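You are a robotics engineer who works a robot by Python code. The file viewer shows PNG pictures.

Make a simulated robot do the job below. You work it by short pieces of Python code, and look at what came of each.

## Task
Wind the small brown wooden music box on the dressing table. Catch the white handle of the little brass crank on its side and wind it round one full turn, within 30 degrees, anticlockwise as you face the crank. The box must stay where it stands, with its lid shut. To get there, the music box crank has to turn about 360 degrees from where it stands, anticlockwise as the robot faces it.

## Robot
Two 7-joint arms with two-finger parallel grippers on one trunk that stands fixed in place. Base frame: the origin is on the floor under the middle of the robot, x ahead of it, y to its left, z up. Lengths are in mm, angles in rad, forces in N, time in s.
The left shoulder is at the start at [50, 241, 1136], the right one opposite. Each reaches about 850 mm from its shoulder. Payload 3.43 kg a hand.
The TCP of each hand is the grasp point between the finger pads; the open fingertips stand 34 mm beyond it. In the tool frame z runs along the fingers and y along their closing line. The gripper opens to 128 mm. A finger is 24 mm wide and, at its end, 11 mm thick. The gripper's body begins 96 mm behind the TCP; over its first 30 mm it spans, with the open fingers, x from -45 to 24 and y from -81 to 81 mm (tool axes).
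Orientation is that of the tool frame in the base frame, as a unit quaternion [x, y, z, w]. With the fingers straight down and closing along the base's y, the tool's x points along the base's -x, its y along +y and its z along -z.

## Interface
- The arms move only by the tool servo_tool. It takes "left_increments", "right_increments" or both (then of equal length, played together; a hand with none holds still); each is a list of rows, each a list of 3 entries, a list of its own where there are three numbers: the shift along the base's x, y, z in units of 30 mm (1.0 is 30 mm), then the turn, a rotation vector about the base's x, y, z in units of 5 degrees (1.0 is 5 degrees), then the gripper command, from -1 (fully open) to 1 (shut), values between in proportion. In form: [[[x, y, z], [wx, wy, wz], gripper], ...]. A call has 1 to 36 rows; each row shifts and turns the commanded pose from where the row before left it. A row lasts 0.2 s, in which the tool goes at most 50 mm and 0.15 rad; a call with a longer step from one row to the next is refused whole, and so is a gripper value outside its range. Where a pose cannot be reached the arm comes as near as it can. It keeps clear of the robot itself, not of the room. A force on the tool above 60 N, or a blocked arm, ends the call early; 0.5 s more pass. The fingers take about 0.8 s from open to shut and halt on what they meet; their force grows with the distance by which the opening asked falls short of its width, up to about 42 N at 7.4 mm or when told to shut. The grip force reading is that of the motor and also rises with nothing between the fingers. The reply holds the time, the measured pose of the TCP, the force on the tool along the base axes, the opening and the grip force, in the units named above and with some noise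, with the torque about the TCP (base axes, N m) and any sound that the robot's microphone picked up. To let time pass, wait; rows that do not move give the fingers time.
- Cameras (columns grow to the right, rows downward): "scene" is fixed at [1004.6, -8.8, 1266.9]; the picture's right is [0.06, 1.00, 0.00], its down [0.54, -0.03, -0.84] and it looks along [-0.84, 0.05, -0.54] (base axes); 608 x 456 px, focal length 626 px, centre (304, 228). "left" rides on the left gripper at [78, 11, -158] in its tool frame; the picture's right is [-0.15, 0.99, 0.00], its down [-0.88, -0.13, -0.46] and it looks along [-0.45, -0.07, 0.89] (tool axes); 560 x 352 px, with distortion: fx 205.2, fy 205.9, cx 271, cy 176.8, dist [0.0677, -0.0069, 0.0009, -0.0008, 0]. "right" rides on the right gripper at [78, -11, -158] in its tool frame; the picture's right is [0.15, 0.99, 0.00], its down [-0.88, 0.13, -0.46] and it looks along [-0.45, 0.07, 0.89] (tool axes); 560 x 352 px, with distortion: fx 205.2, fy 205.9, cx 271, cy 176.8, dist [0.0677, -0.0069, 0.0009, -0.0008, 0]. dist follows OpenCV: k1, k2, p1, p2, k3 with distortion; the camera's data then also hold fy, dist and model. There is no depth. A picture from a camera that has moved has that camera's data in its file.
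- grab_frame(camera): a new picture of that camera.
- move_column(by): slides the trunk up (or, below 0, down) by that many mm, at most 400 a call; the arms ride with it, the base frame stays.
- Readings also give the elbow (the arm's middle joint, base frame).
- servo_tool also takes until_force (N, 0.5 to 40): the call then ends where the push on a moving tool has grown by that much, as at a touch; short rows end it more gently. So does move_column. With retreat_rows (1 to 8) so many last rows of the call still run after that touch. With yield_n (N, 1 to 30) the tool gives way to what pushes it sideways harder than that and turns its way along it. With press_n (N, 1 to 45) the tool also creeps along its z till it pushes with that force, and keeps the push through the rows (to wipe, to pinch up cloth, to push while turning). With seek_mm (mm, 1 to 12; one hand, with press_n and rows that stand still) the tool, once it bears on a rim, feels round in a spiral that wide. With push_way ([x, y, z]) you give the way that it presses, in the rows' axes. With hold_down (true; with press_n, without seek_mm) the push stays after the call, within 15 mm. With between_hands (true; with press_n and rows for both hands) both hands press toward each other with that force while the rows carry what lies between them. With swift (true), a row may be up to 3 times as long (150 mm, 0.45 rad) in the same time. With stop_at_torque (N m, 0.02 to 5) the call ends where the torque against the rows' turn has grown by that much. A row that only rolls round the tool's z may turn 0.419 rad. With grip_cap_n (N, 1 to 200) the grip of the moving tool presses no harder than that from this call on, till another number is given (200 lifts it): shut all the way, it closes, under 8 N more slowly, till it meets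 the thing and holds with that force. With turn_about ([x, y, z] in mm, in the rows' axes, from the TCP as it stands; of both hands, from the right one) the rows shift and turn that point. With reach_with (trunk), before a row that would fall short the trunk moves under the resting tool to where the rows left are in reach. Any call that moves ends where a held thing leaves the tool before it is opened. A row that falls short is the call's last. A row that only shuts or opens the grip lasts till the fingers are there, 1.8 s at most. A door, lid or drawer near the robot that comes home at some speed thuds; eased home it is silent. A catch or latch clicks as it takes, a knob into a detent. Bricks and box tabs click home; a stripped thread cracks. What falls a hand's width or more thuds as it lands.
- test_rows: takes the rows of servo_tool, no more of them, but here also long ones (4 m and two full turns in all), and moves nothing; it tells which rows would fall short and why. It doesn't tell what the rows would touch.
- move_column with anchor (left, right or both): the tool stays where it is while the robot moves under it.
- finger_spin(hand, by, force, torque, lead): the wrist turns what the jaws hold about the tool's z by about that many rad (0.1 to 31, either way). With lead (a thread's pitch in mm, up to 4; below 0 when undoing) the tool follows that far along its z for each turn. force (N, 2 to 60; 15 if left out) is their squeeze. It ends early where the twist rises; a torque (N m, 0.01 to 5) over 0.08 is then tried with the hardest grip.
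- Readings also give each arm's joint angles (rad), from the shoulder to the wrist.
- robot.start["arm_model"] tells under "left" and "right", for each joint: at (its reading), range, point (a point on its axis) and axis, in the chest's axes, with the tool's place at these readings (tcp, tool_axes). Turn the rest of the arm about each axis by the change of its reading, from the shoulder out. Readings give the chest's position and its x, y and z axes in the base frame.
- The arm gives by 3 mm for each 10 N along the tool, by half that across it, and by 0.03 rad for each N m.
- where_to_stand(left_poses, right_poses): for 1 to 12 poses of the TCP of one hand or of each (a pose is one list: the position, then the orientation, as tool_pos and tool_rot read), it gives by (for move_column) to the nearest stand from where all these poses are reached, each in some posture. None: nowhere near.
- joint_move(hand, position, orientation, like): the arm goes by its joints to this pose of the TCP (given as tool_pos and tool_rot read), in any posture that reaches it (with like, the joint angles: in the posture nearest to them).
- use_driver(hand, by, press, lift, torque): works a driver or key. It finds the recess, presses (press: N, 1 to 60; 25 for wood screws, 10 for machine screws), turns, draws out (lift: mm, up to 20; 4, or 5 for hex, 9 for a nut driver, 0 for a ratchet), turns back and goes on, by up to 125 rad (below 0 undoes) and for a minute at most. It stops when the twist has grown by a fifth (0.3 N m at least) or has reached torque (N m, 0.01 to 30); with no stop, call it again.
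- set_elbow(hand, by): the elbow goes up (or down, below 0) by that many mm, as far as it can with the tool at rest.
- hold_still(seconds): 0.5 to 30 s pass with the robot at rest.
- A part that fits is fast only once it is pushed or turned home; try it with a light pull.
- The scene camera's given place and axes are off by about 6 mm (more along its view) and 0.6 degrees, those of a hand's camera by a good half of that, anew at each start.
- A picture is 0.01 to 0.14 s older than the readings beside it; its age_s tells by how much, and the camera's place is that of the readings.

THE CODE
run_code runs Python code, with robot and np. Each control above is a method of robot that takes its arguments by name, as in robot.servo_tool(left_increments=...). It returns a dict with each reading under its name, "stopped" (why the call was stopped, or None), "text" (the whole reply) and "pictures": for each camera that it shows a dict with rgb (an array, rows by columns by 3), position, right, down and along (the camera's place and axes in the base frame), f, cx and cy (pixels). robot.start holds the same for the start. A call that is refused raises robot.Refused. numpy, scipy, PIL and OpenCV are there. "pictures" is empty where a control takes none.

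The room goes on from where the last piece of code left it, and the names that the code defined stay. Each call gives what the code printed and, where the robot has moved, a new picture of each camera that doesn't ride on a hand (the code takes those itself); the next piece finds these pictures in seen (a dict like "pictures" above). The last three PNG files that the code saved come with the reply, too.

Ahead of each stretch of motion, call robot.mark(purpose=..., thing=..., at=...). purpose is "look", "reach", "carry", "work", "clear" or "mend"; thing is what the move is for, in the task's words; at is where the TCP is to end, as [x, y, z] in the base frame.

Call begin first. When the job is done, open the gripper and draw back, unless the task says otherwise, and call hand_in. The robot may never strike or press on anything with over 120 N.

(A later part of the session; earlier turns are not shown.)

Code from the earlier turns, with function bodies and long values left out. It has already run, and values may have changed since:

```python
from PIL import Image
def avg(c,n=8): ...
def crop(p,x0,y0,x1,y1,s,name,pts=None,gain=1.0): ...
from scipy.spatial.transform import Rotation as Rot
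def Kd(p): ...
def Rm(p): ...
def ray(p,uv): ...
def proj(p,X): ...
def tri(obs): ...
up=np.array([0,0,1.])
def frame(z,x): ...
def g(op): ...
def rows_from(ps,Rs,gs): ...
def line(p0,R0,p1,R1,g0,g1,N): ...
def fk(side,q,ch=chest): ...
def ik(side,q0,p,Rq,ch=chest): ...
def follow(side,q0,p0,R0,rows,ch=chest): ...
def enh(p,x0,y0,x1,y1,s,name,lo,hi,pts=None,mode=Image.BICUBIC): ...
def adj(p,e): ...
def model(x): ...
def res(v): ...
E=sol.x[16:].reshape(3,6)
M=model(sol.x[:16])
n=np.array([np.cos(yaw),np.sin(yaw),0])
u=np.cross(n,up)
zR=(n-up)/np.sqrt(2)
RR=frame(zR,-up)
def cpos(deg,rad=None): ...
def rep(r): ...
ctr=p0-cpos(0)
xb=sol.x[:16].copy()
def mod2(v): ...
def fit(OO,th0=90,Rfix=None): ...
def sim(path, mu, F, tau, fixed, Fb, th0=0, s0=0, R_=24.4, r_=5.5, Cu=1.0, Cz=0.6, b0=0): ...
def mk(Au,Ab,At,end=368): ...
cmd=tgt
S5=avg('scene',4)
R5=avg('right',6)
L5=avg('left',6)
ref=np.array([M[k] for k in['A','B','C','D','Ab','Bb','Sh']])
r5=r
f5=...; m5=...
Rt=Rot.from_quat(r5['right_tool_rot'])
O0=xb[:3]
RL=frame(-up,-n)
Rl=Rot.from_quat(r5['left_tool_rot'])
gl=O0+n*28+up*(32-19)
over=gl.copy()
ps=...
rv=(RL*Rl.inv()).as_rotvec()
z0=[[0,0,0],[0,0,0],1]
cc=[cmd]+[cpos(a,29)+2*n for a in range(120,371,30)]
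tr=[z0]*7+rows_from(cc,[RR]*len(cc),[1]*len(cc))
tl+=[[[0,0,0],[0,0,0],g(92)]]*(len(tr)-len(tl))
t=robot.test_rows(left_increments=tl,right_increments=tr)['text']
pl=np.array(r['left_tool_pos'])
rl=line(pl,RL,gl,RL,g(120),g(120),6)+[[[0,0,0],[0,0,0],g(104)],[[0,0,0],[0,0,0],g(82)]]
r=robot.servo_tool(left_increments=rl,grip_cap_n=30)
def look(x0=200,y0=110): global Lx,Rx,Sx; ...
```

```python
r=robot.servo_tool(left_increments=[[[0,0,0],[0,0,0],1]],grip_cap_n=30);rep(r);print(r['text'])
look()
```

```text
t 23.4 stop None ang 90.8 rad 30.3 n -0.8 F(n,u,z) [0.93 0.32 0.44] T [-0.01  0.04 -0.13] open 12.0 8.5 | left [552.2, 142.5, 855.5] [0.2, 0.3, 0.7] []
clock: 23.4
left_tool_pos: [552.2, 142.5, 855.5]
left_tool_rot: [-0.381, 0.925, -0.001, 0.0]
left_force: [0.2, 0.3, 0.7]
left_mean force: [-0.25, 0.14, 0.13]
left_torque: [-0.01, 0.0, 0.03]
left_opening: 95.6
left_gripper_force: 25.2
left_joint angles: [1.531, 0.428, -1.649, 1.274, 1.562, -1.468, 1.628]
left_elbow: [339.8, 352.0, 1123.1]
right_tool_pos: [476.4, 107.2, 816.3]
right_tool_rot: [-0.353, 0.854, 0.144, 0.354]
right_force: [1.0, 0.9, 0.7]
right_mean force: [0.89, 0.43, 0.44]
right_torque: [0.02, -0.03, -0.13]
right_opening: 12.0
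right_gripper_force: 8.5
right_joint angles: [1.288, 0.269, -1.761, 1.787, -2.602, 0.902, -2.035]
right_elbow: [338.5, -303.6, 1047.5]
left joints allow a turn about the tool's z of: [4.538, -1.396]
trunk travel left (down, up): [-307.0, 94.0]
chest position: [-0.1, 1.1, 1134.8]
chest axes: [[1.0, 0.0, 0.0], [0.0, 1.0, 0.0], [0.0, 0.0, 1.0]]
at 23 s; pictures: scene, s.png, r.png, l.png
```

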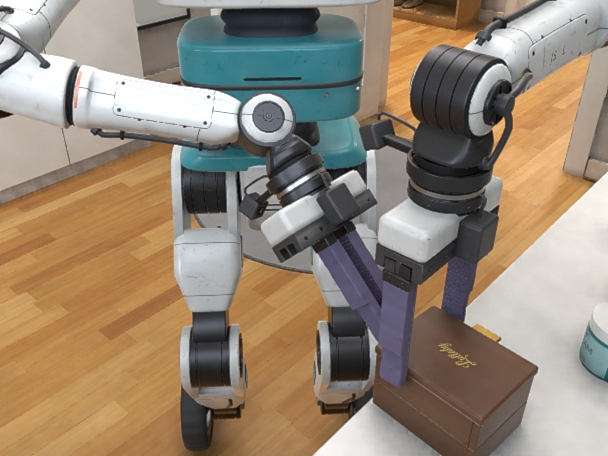

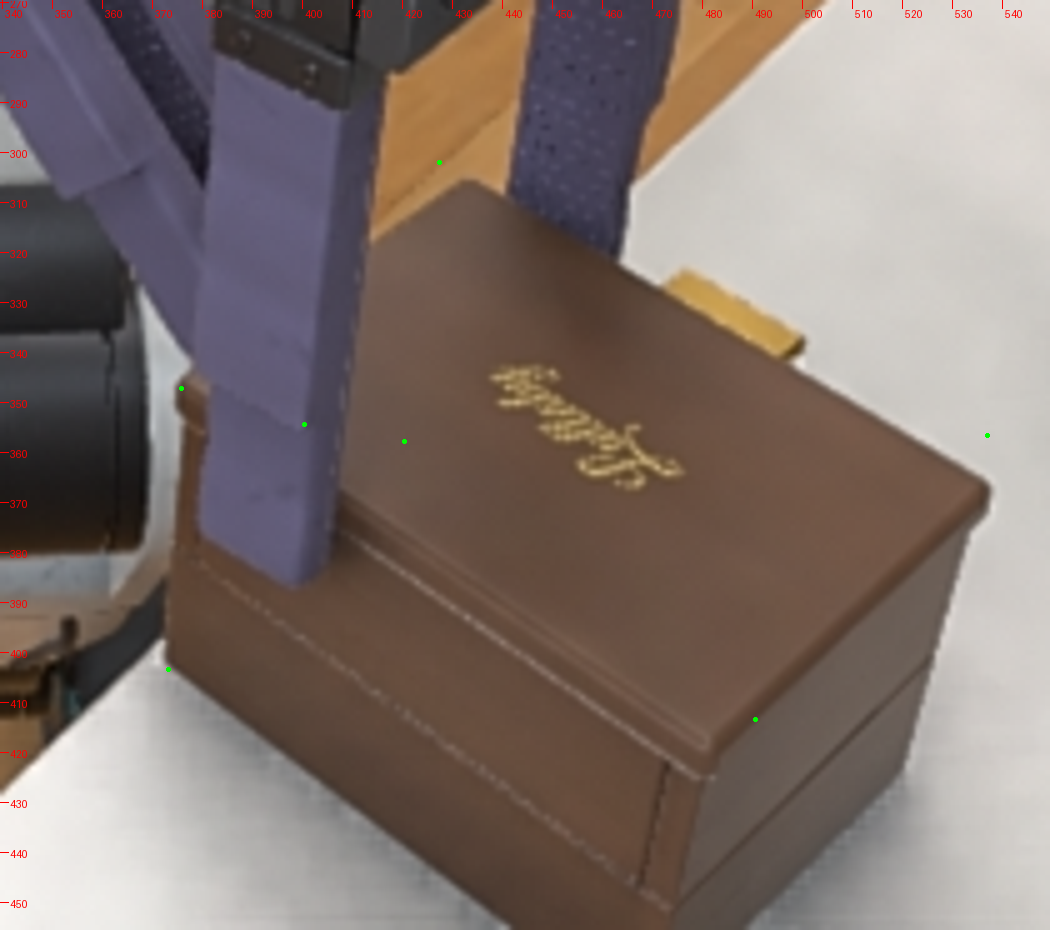

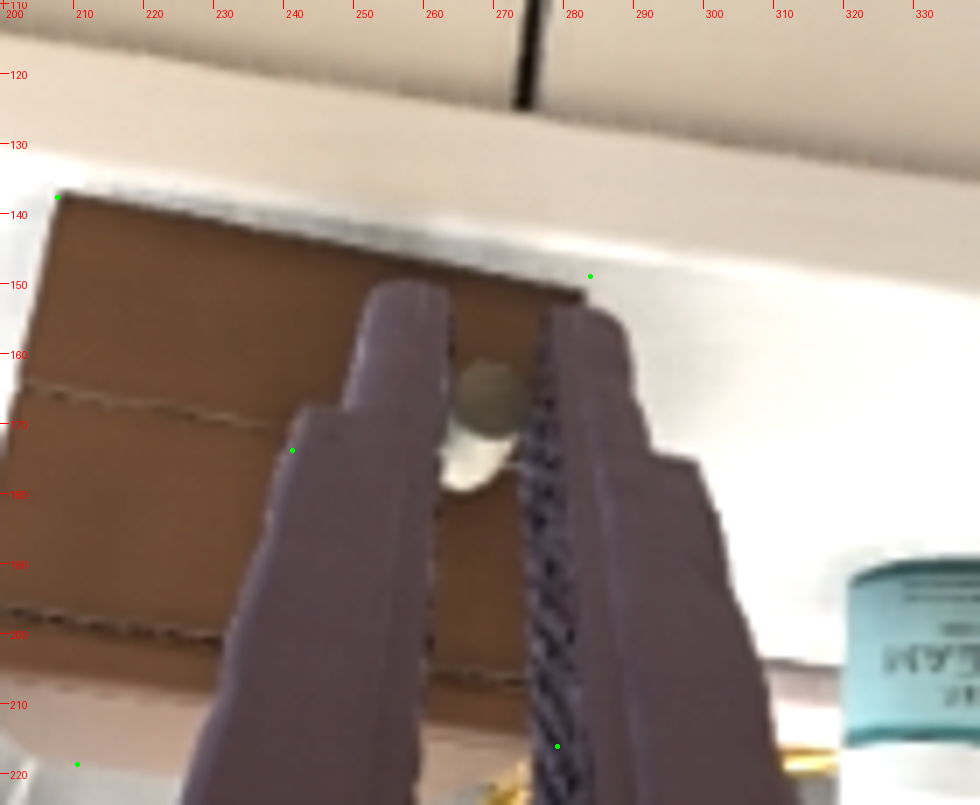

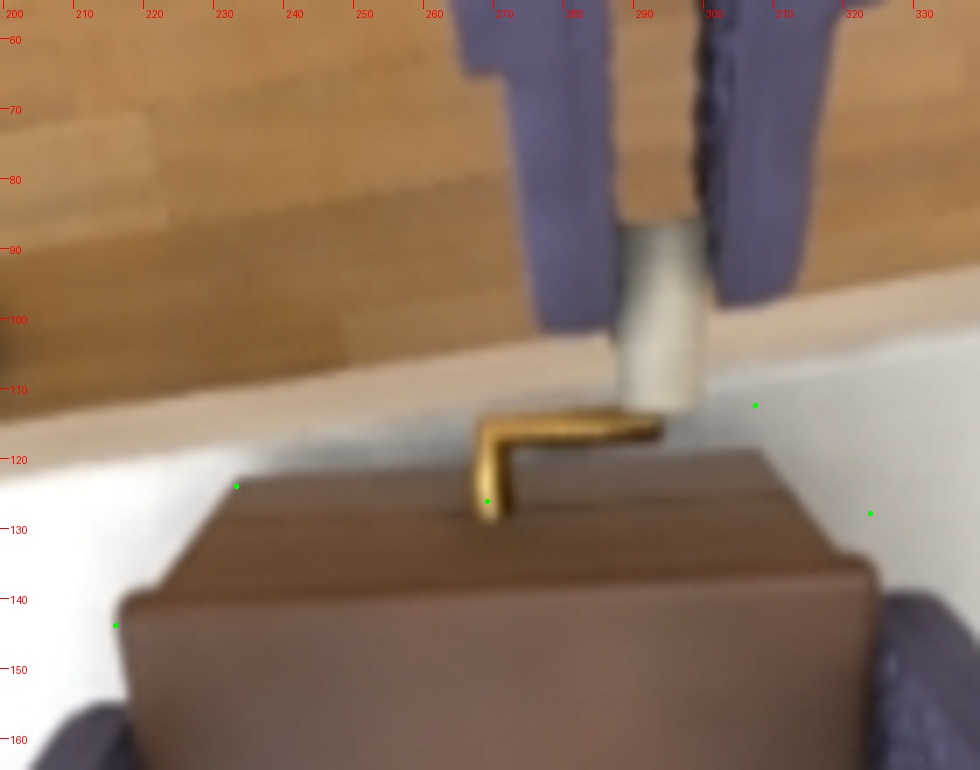

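```python
r6=r
v6,m6,f6=fit([('A',Sx,0,(433,304.7)),('B',Sx,0,(375,345.7)),('C',Sx,0,(482,419.5)),('D',Sx,0,(537.5,366)),('Bb',Sx,0,(372.3,402)),
('A',Lx,1,(324.8,133.3)),('B',Lx,1,(216,140.3)),('Ab',Lx,1,(307.7,118.6)),('Bb',Lx,1,(233.3,122.6)),('Sh',Lx,1,(269.7,128.5)),('Ebm',Lx,1,(269.3,115.7)),('Htip',Lx,1,(293.3,85.7)),('Hbase',Lx,1,(293.7,113)),('Et',Lx,1,(294,115)),('Bb',Rx,2,(207.7,136.5)),('Ab',Rx,2,(283,150.8)),('Htip',Rx,2,(269.5,166.6)),('Hbase',Rx,2,(265.5,174.7))])
print(f6.round(1))
Rz=Rot.from_rotvec([0,0,xb[3]-v6[2]]);On=np.r_[v6[:2],xb[2]]
T=lambda p:O0+Rz.apply(np.array(p)-On)
pl=np.array(r6['left_tool_pos']); hp=m6['Htip']*.75+m6['Hbase']*.25; dh=T(hp)-hp
print(T(pl)-pl,dh@n,dh@u)
if np.linalg.norm(T(pl)-pl)<8:
    robot.mark(purpose='mend',thing='music box (back to where it stood)',at=T(pl).tolist())
    tgt=cmd+(dh@u)*u*0.7
    r=robot.servo_tool(left_increments=line(pl,RL,T(pl),Rz*RL,1,1,5),right_increments=line(cmd,RR,tgt,RR,1,1,5));cmd=tgt
    rep(r);print(r['left_tool_rot'],r['left_opening'],r['left_gripper_force'],r['left_torque'],cmd@n,cmd@u,cmd[2]);look()
```

```text
dyaw -5.4  centre shift n 1.9 u 5.2  hub shift n 2.1 u -0.5 theta 93.1 R 24.47 rms 0.56
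[-0.2 -0.3 -0.5  0.1 -0.3 -0.3  0.4 -0.1 -0.3  0.1 -0.4  2.1  0.2  1.1  0.2 -0.7  0.1 -0.4  0.2  0.1 -0.1  0.3  0.3 -0.6 -0.1 -1.4 -0.4 -0.8  0.2  0.5  0.2  0.4  0.1  0.6 -0.1 -0.2 -0.1]
[-3.04 -0.32  0.  ] -4.573485760166488 3.3270302632911606
t 25.1 stop None ang 92.9 rad 28.1 n -2.3 F(n,u,z) [-4.38 -0.12 -0.5 ] T [ 0.01 -0.08 -0.02] open 11.3 7.5 | left [550.9, 143.6, 856.4] [4.9, 2.6, 0.0] []
[-0.421, 0.907, 0.001, 0.003] 95.6 25.3 [0.06, -0.1, -0.2] -2.000000000000001 -25.67107881569619 -4.592425496802574e-15
at 25 s; pictures: scene, s.png, r.png, l.png
```

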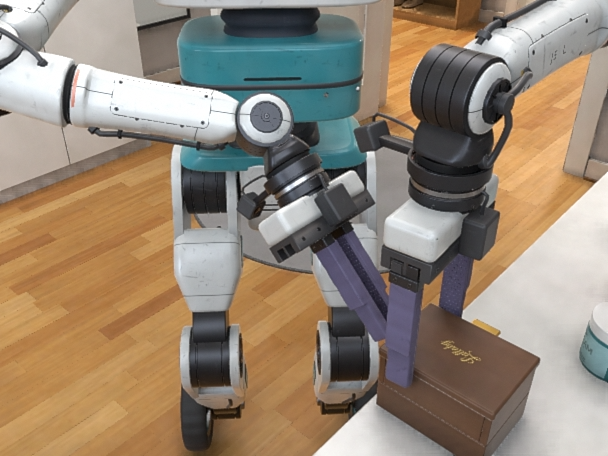

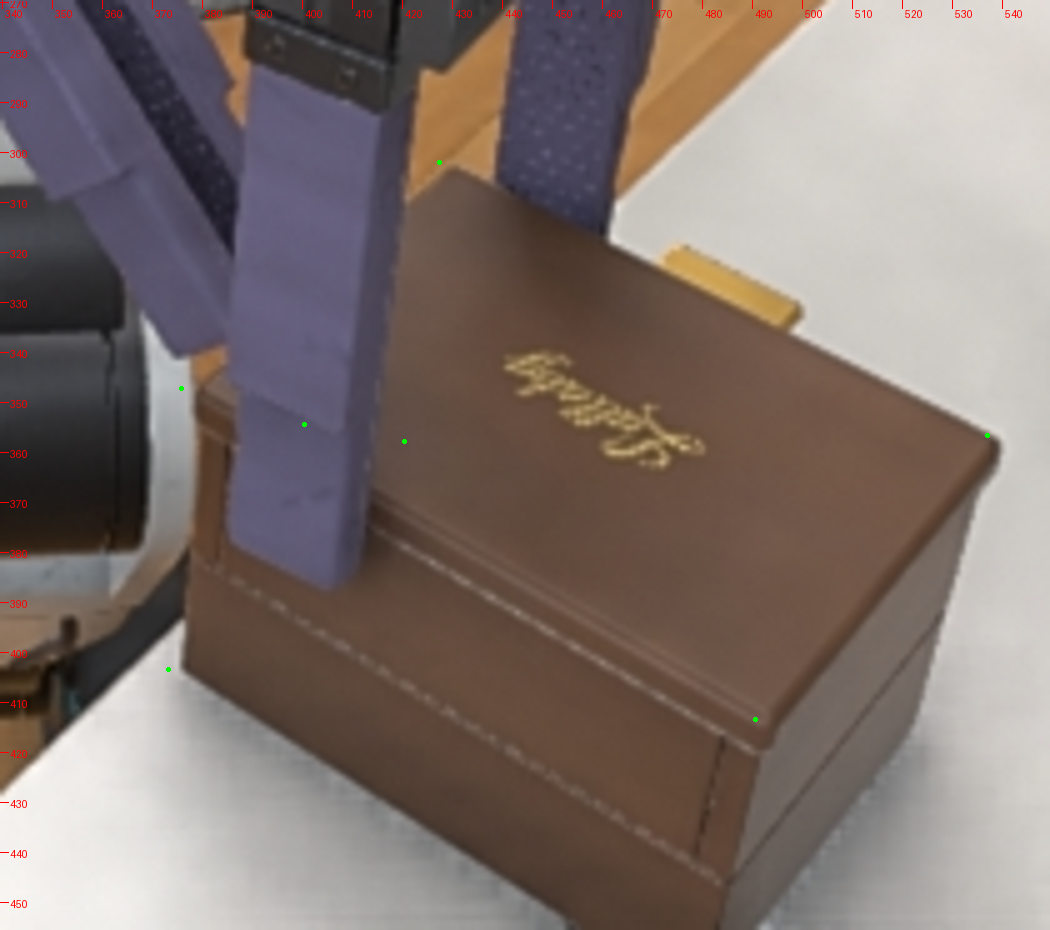

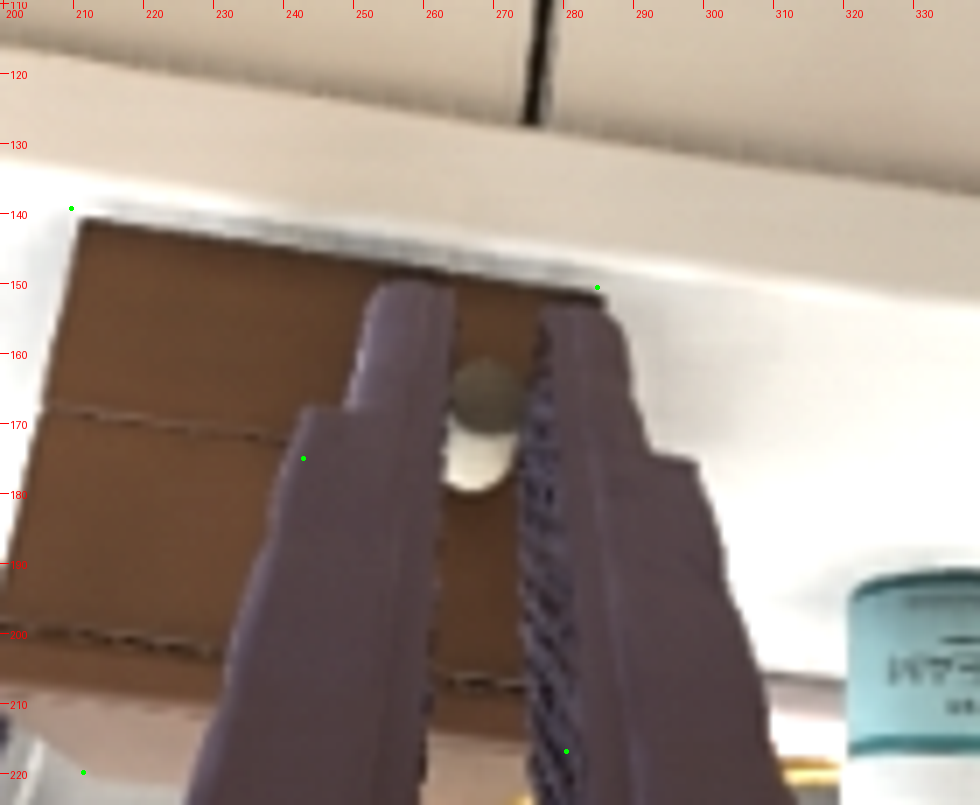

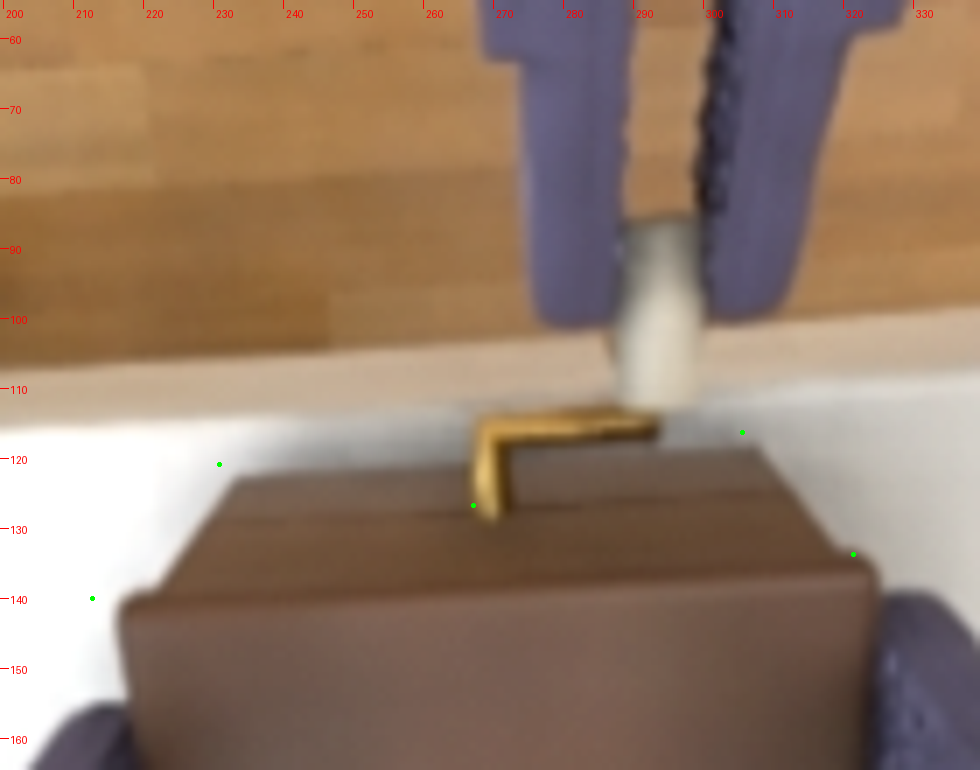

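```python
hubc=-1.2*u+1.0*up
def wind(an,rads,ns,**kw):
    global cmd,r
    ps=[cmd]+[hubc+cpos(a,q)+d*n for a,q,d in zip(an,rads,ns)]
    robot.mark(purpose='work',thing='music box crank',at=(ctr+ps[-1]).tolist())
    r=robot.servo_tool(right_increments=rows_from(ps,[RR]*len(ps),[1]*len(ps)),**kw);cmd=ps[-1];rep(r)
an=np.array([96,102,110,120,130,140,150,160,170,178,184])
wind(an,np.interp(an,[93,110,150,184],[25,27.5,30,30.5]),np.interp(an,[93,184],[-2,-1]),grip_cap_n=5,until_force=9)
look(200,130)
```

```text
t 27.6 stop None ang 175.6 rad 30.6 n -0.6 F(n,u,z) [-1.42 -1.69  0.5 ] T [-0.01 -0.01  0.05] open 11.8 4.8 | left [549.6, 142.0, 856.3] [2.9, 1.8, 0.2] []
at 28 s; pictures: scene, s.png, r.png, l.png
```

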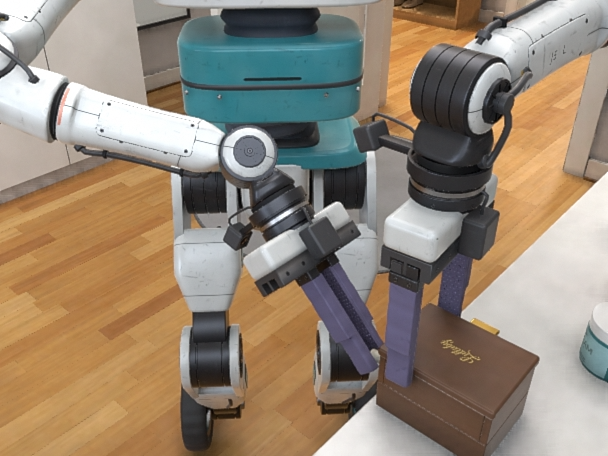

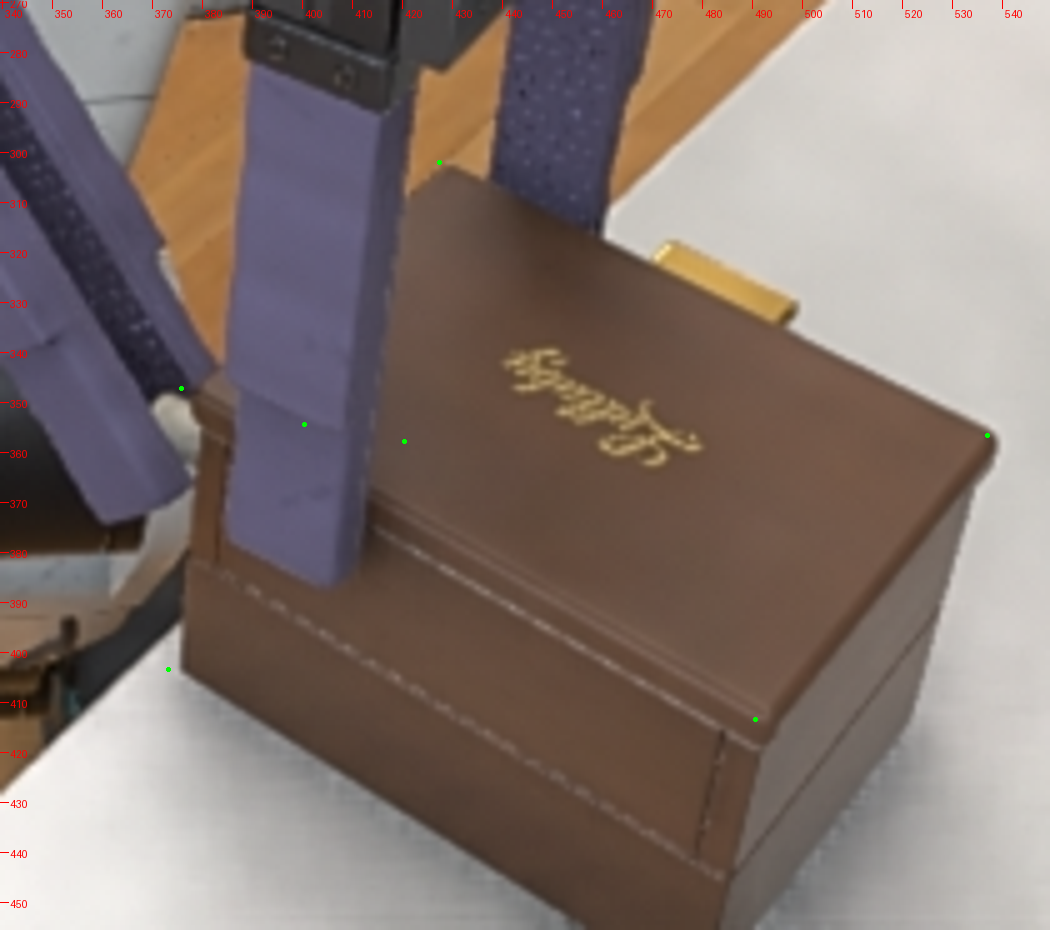

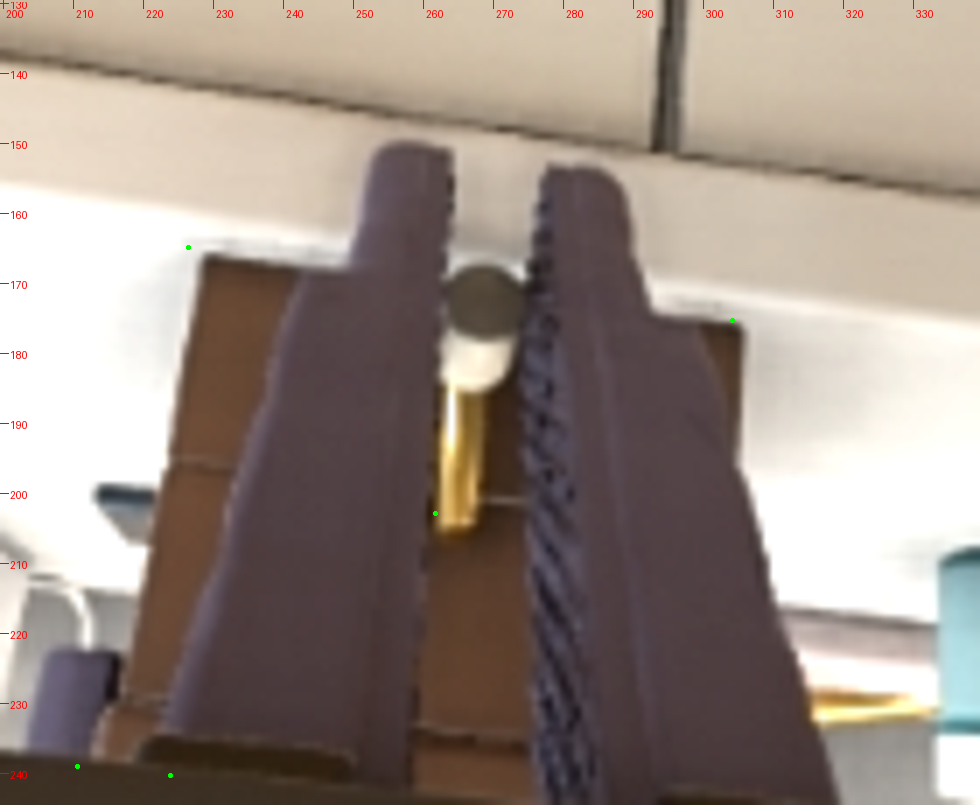

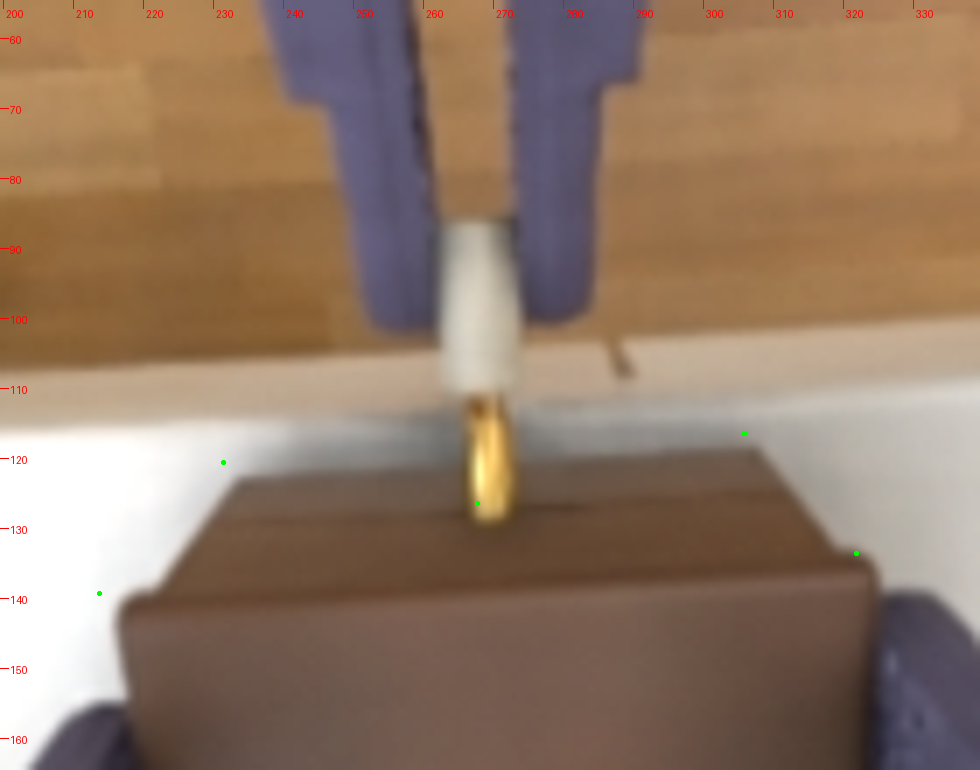

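```python
an=np.array([190,200,210,220,230,240,250,260,270,280,290,300,308,314])
wind(an,np.interp(an,[184,230,270,314],[30.5,27.5,27,28.5]),np.interp(an,[184,314],[-1,0.5]),until_force=9)
look(220,110)
```

```text
t 31.1 stop None ang 315.1 rad 26.1 n 0.1 F(n,u,z) [-0.94 -3.74 -2.9 ] T [ 0.01 -0.16  0.1 ] open 11.8 5.0 | left [550.5, 141.0, 858.0] [3.5, -0.8, 0.3] []
at 31 s; pictures: scene, s.png, r.png, l.png
```

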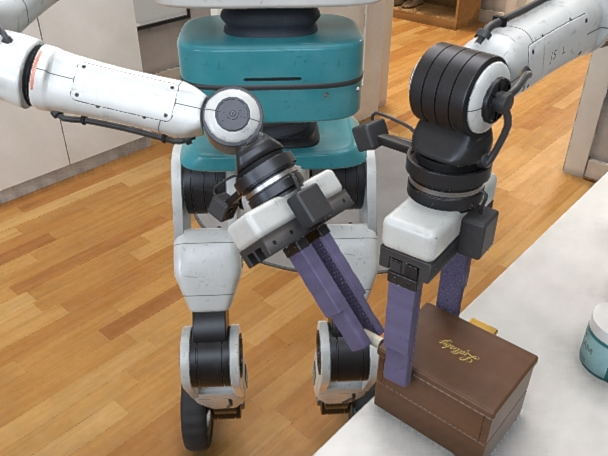

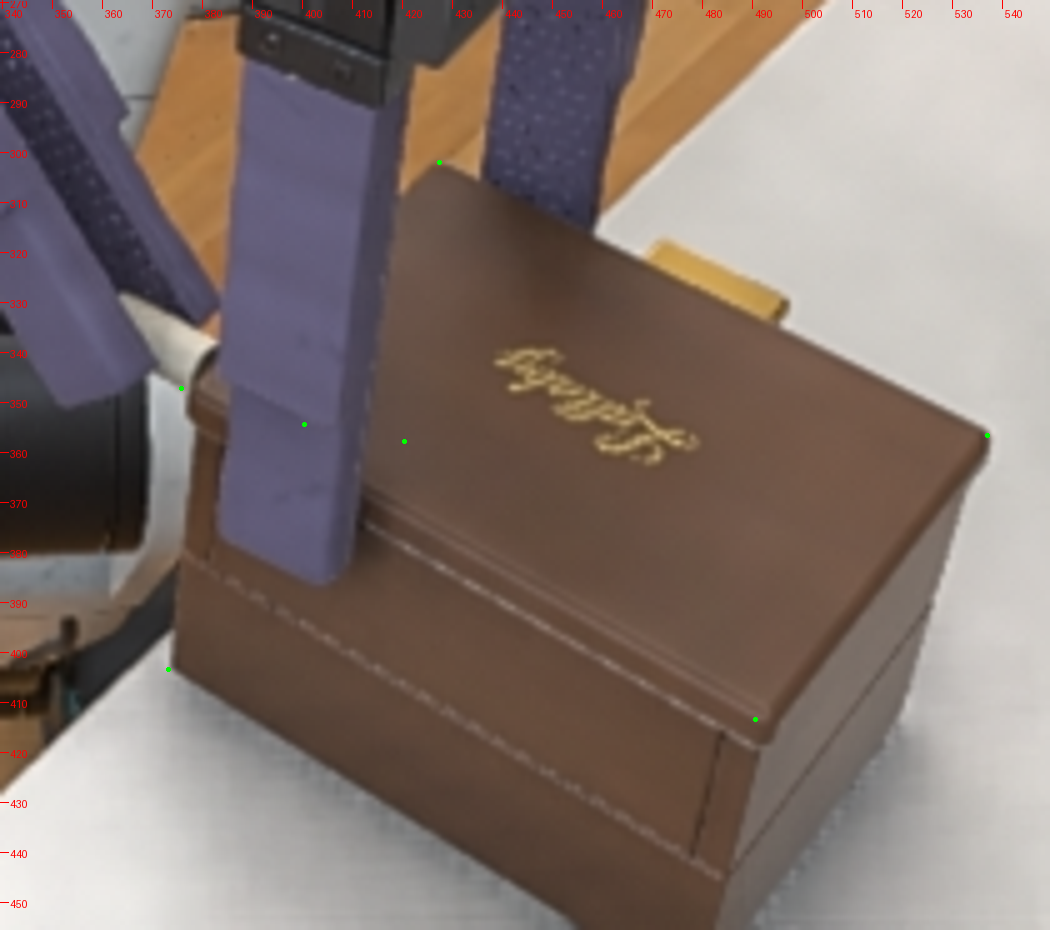

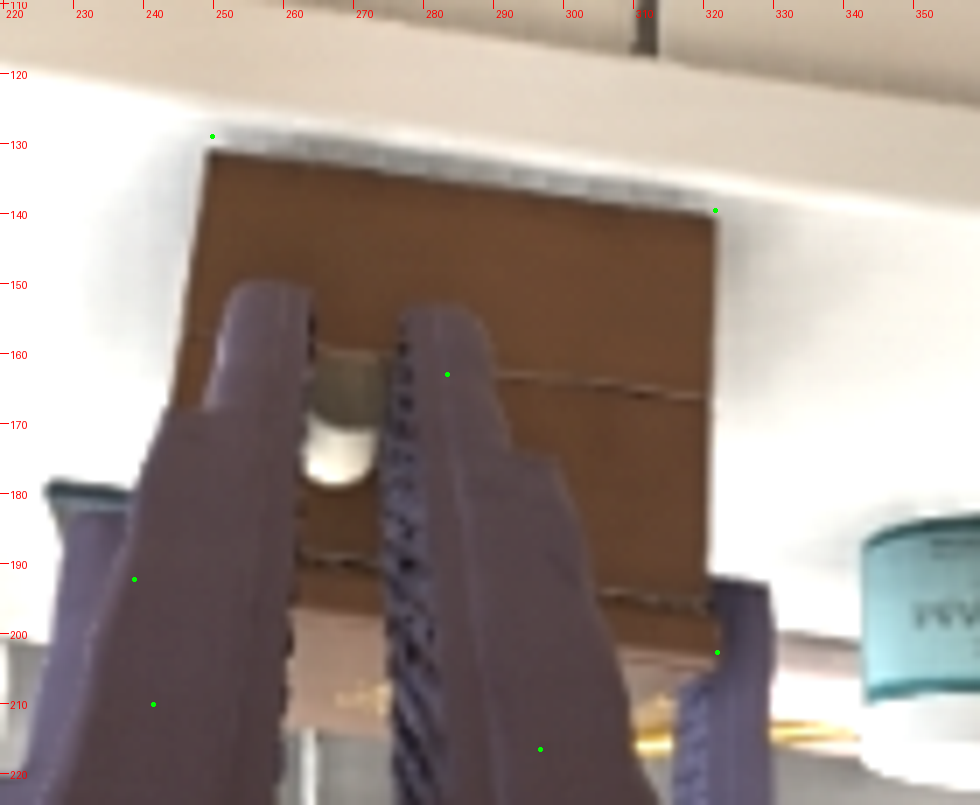

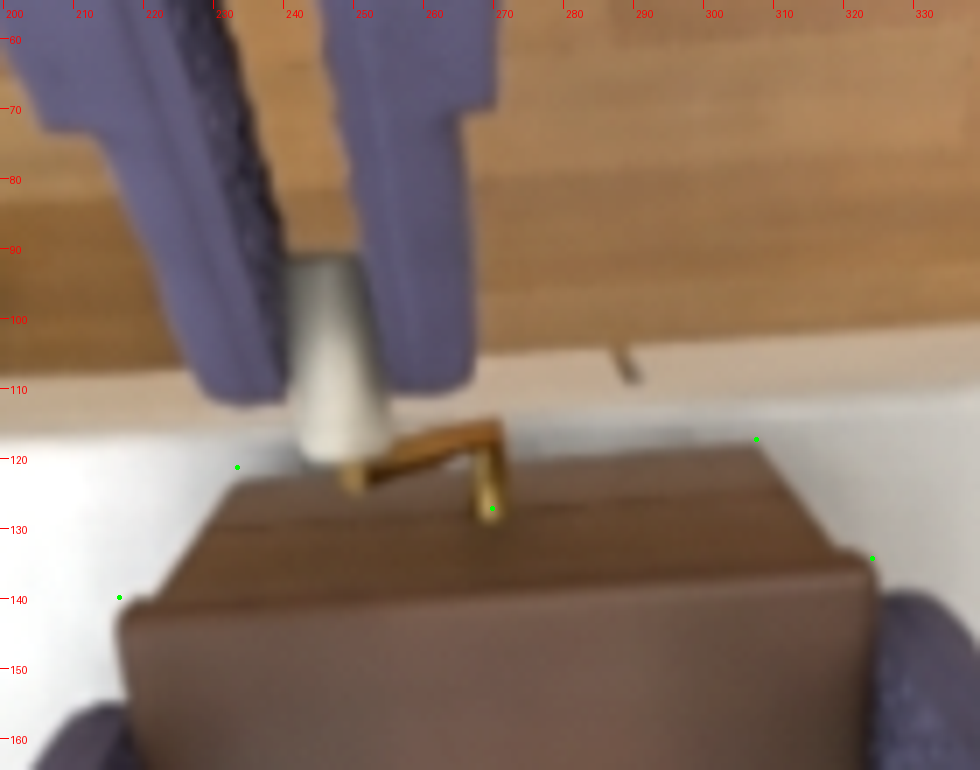

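```python
an=np.array([320,330,340,350,358,363])
wind(an,np.interp(an,[314,340,363],[28.5,25,24]),[0.5]*6,until_force=9)
look(200,105)
```

```text
t 32.8 stop None ang 3.3 rad 26.1 n 1.3 F(n,u,z) [-2.54  2.42  1.6 ] T [-0.07 -0.01  0.  ] open 11.8 5.8 | left [549.2, 143.0, 855.1] [1.8, 1.8, 1.9] []
at 33 s; pictures: scene, s.png, r.png, l.png
```

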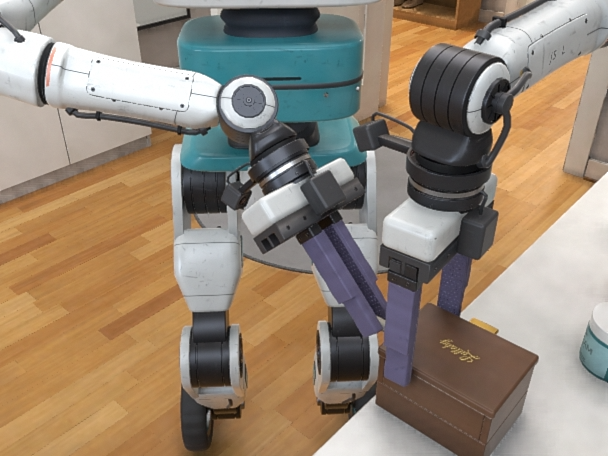

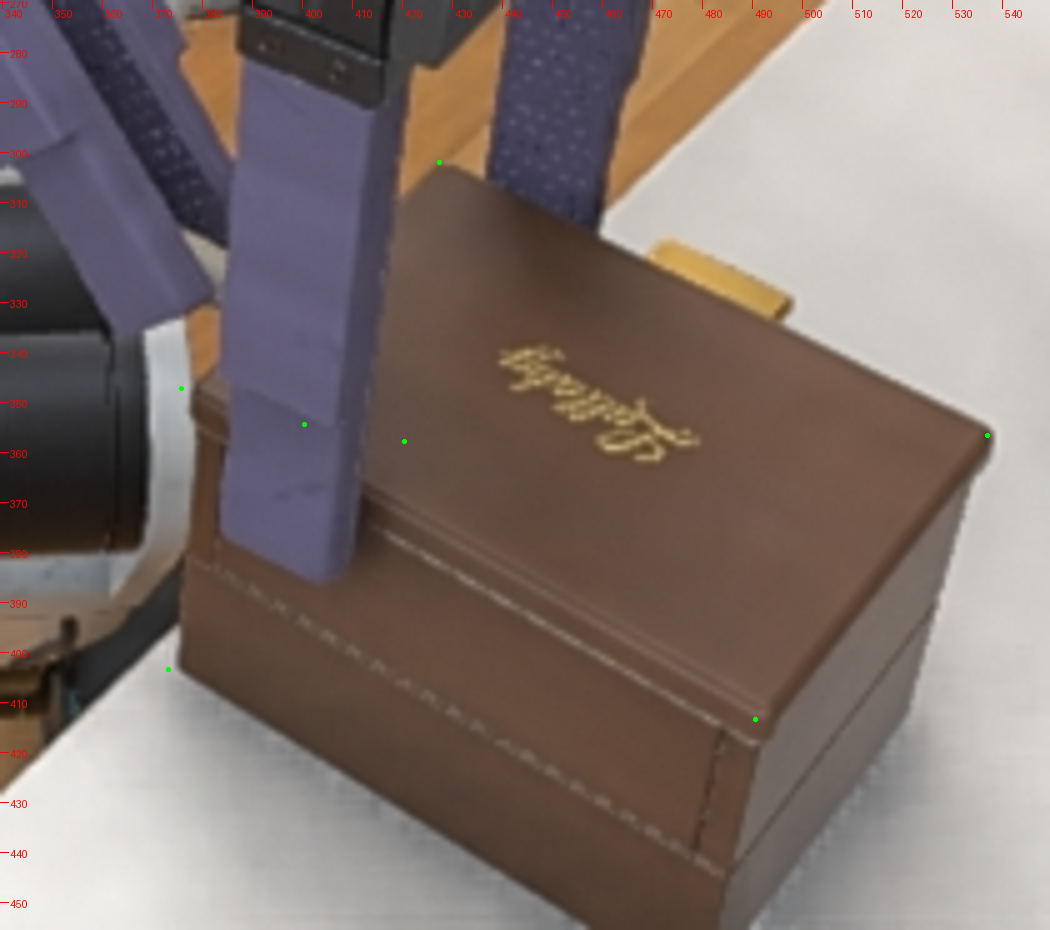

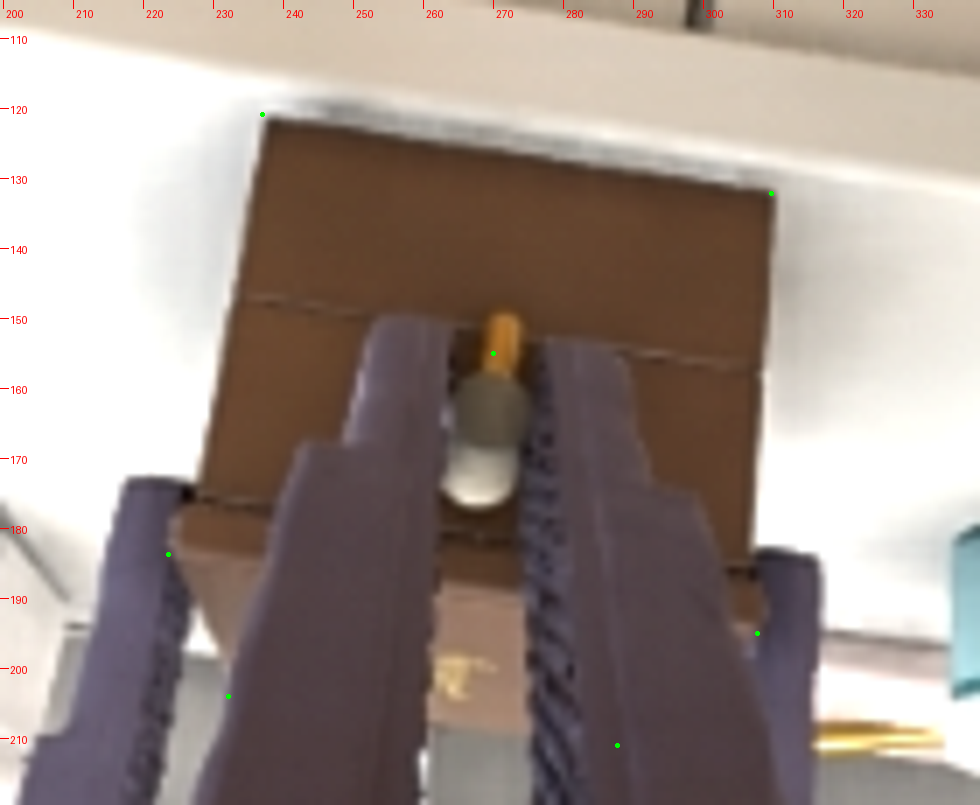

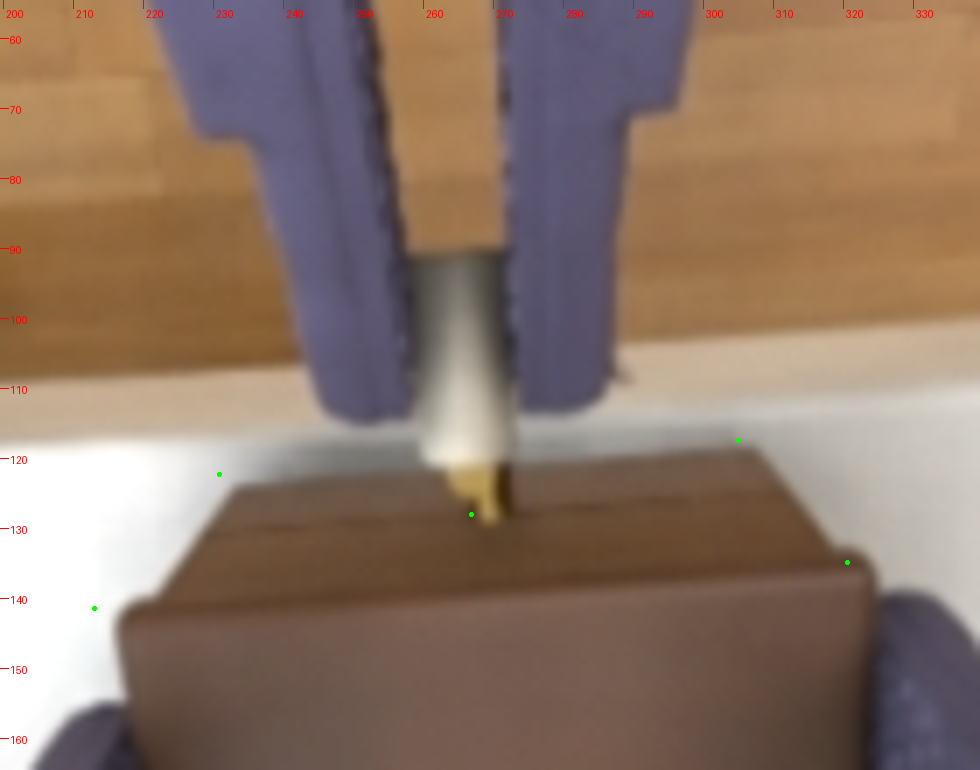

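```python
pr=np.array(r['right_tool_pos']); back=-zR*110
robot.mark(purpose='clear',thing='white handle of the crank',at=(pr+back).tolist())
rr=[[[0,0,0],[0,0,0],g(40)]]+line(pr,RR,pr+back,RR,g(40),-1,9)
r=robot.servo_tool(right_increments=rr);rep(r)
look(200,70)
```

```text
t 36.1 stop None ang 2.2 rad 102.9 n -75.7 F(n,u,z) [ 0.78 -0.64  1.1 ] T [-0.02 -0.01 -0.01] open 127.7 0.1 | left [549.0, 142.7, 855.2] [0.7, 2.3, 0.2] []
at 36 s; pictures: scene, s.png, r.png, l.png
```

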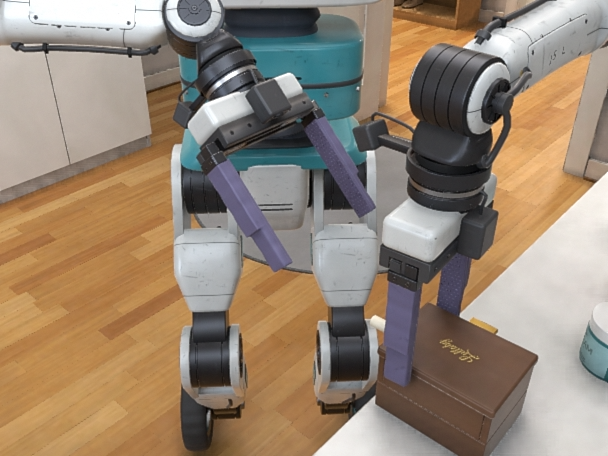

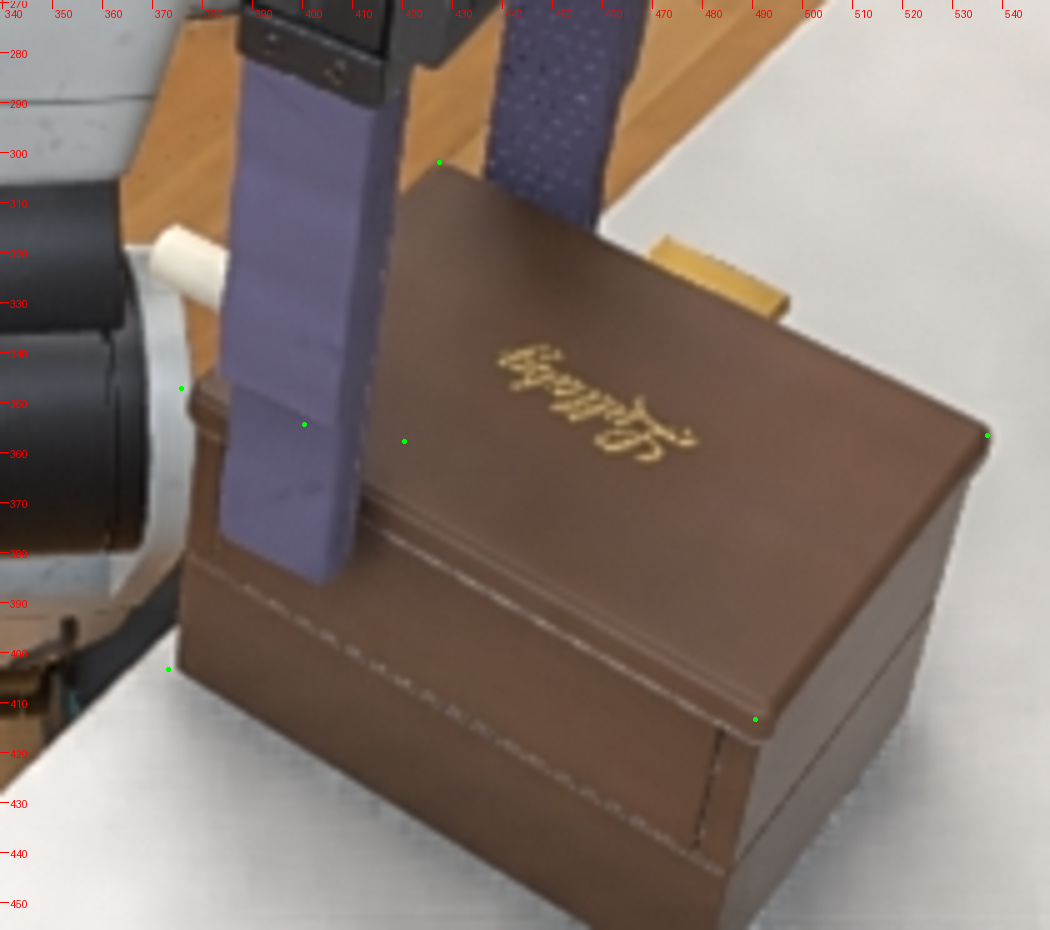

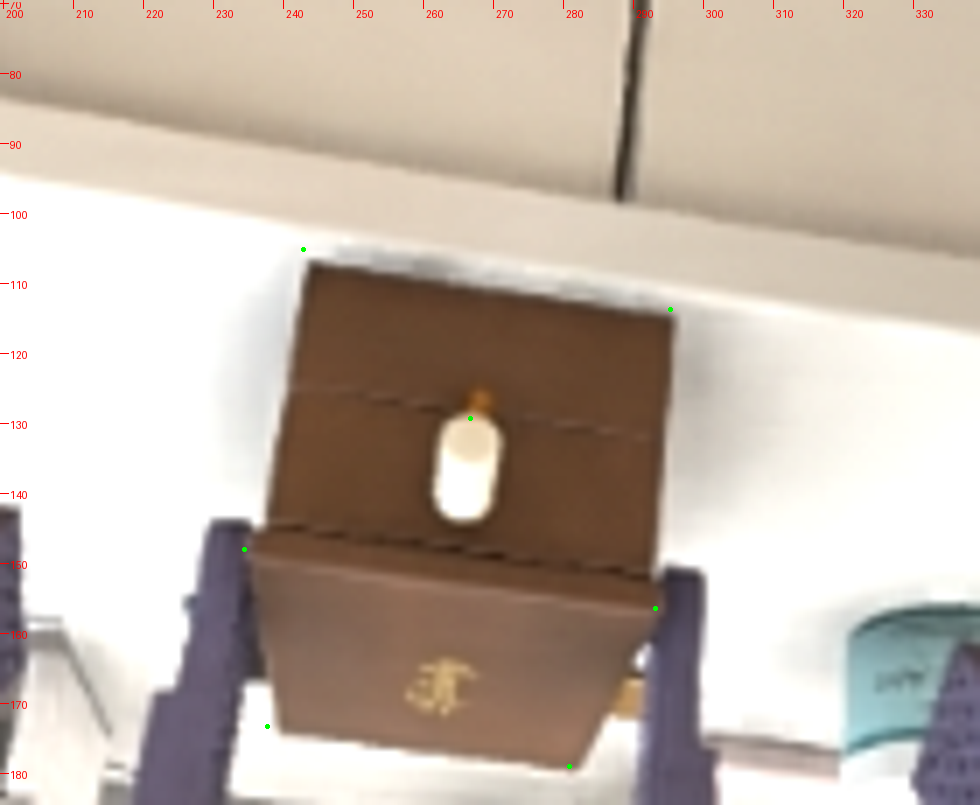

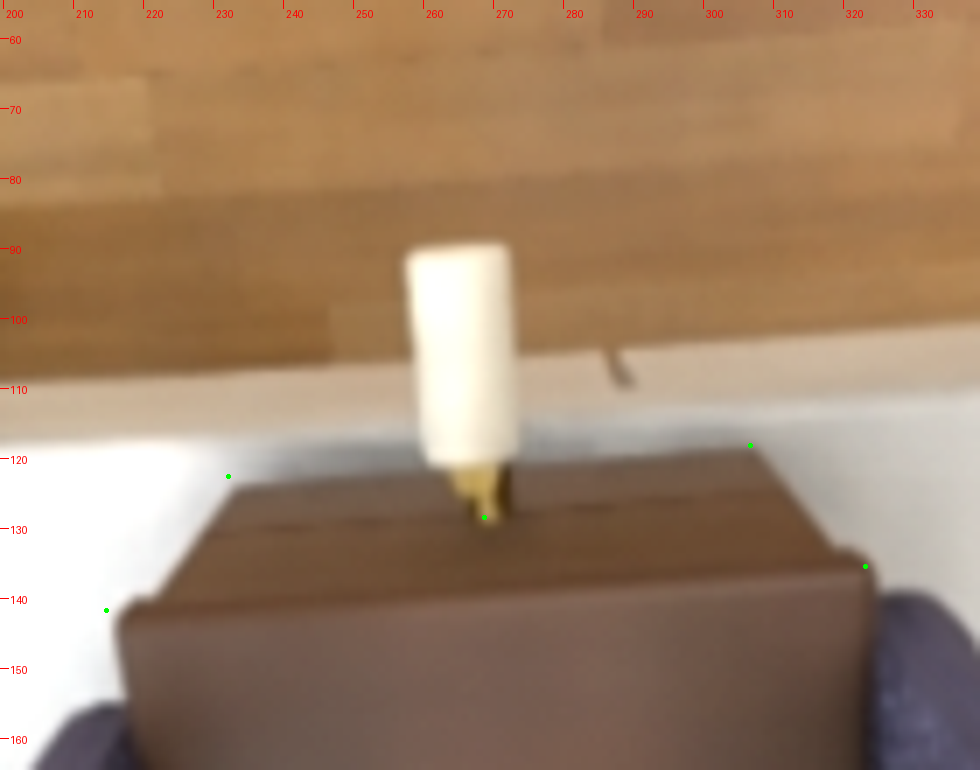

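```python
pl=np.array(r['left_tool_pos']);Rl=Rot.from_quat(r['left_tool_rot'])
robot.mark(purpose='clear',thing='music box',at=(pl+up*110).tolist())
r=robot.servo_tool(left_increments=[[[0,0,0],[0,0,0],-1]]);print(r['left_opening'])
if r['left_opening']>115:
    r=robot.servo_tool(left_increments=line(pl,Rl,pl+up*110,Rl,-1,-1,8))
rep(r);look(200,70)
crop(Sx,355,285,555,456,6,'s.png',proj(adj(Sx,E[0]),np.array([M[k] for k in['A','B','C','D','Bb','Htip','Hbase']])))
im=Image.fromarray(Lx['rgb']); im.resize((im.width*2,im.height*2),Image.LANCZOS).save('l.png')
```

```text
127.9
t 38.9 stop None ang 2.1 rad 102.7 n -75.7 F(n,u,z) [-0.28 -0.42  0.2 ] T [-0.02 -0.02  0.  ] open 127.7 0.0 | left [547.3, 141.0, 965.6] [0.0, -0.5, 0.0] []
at 39 s; pictures: scene, r.png, s.png, l.png
```

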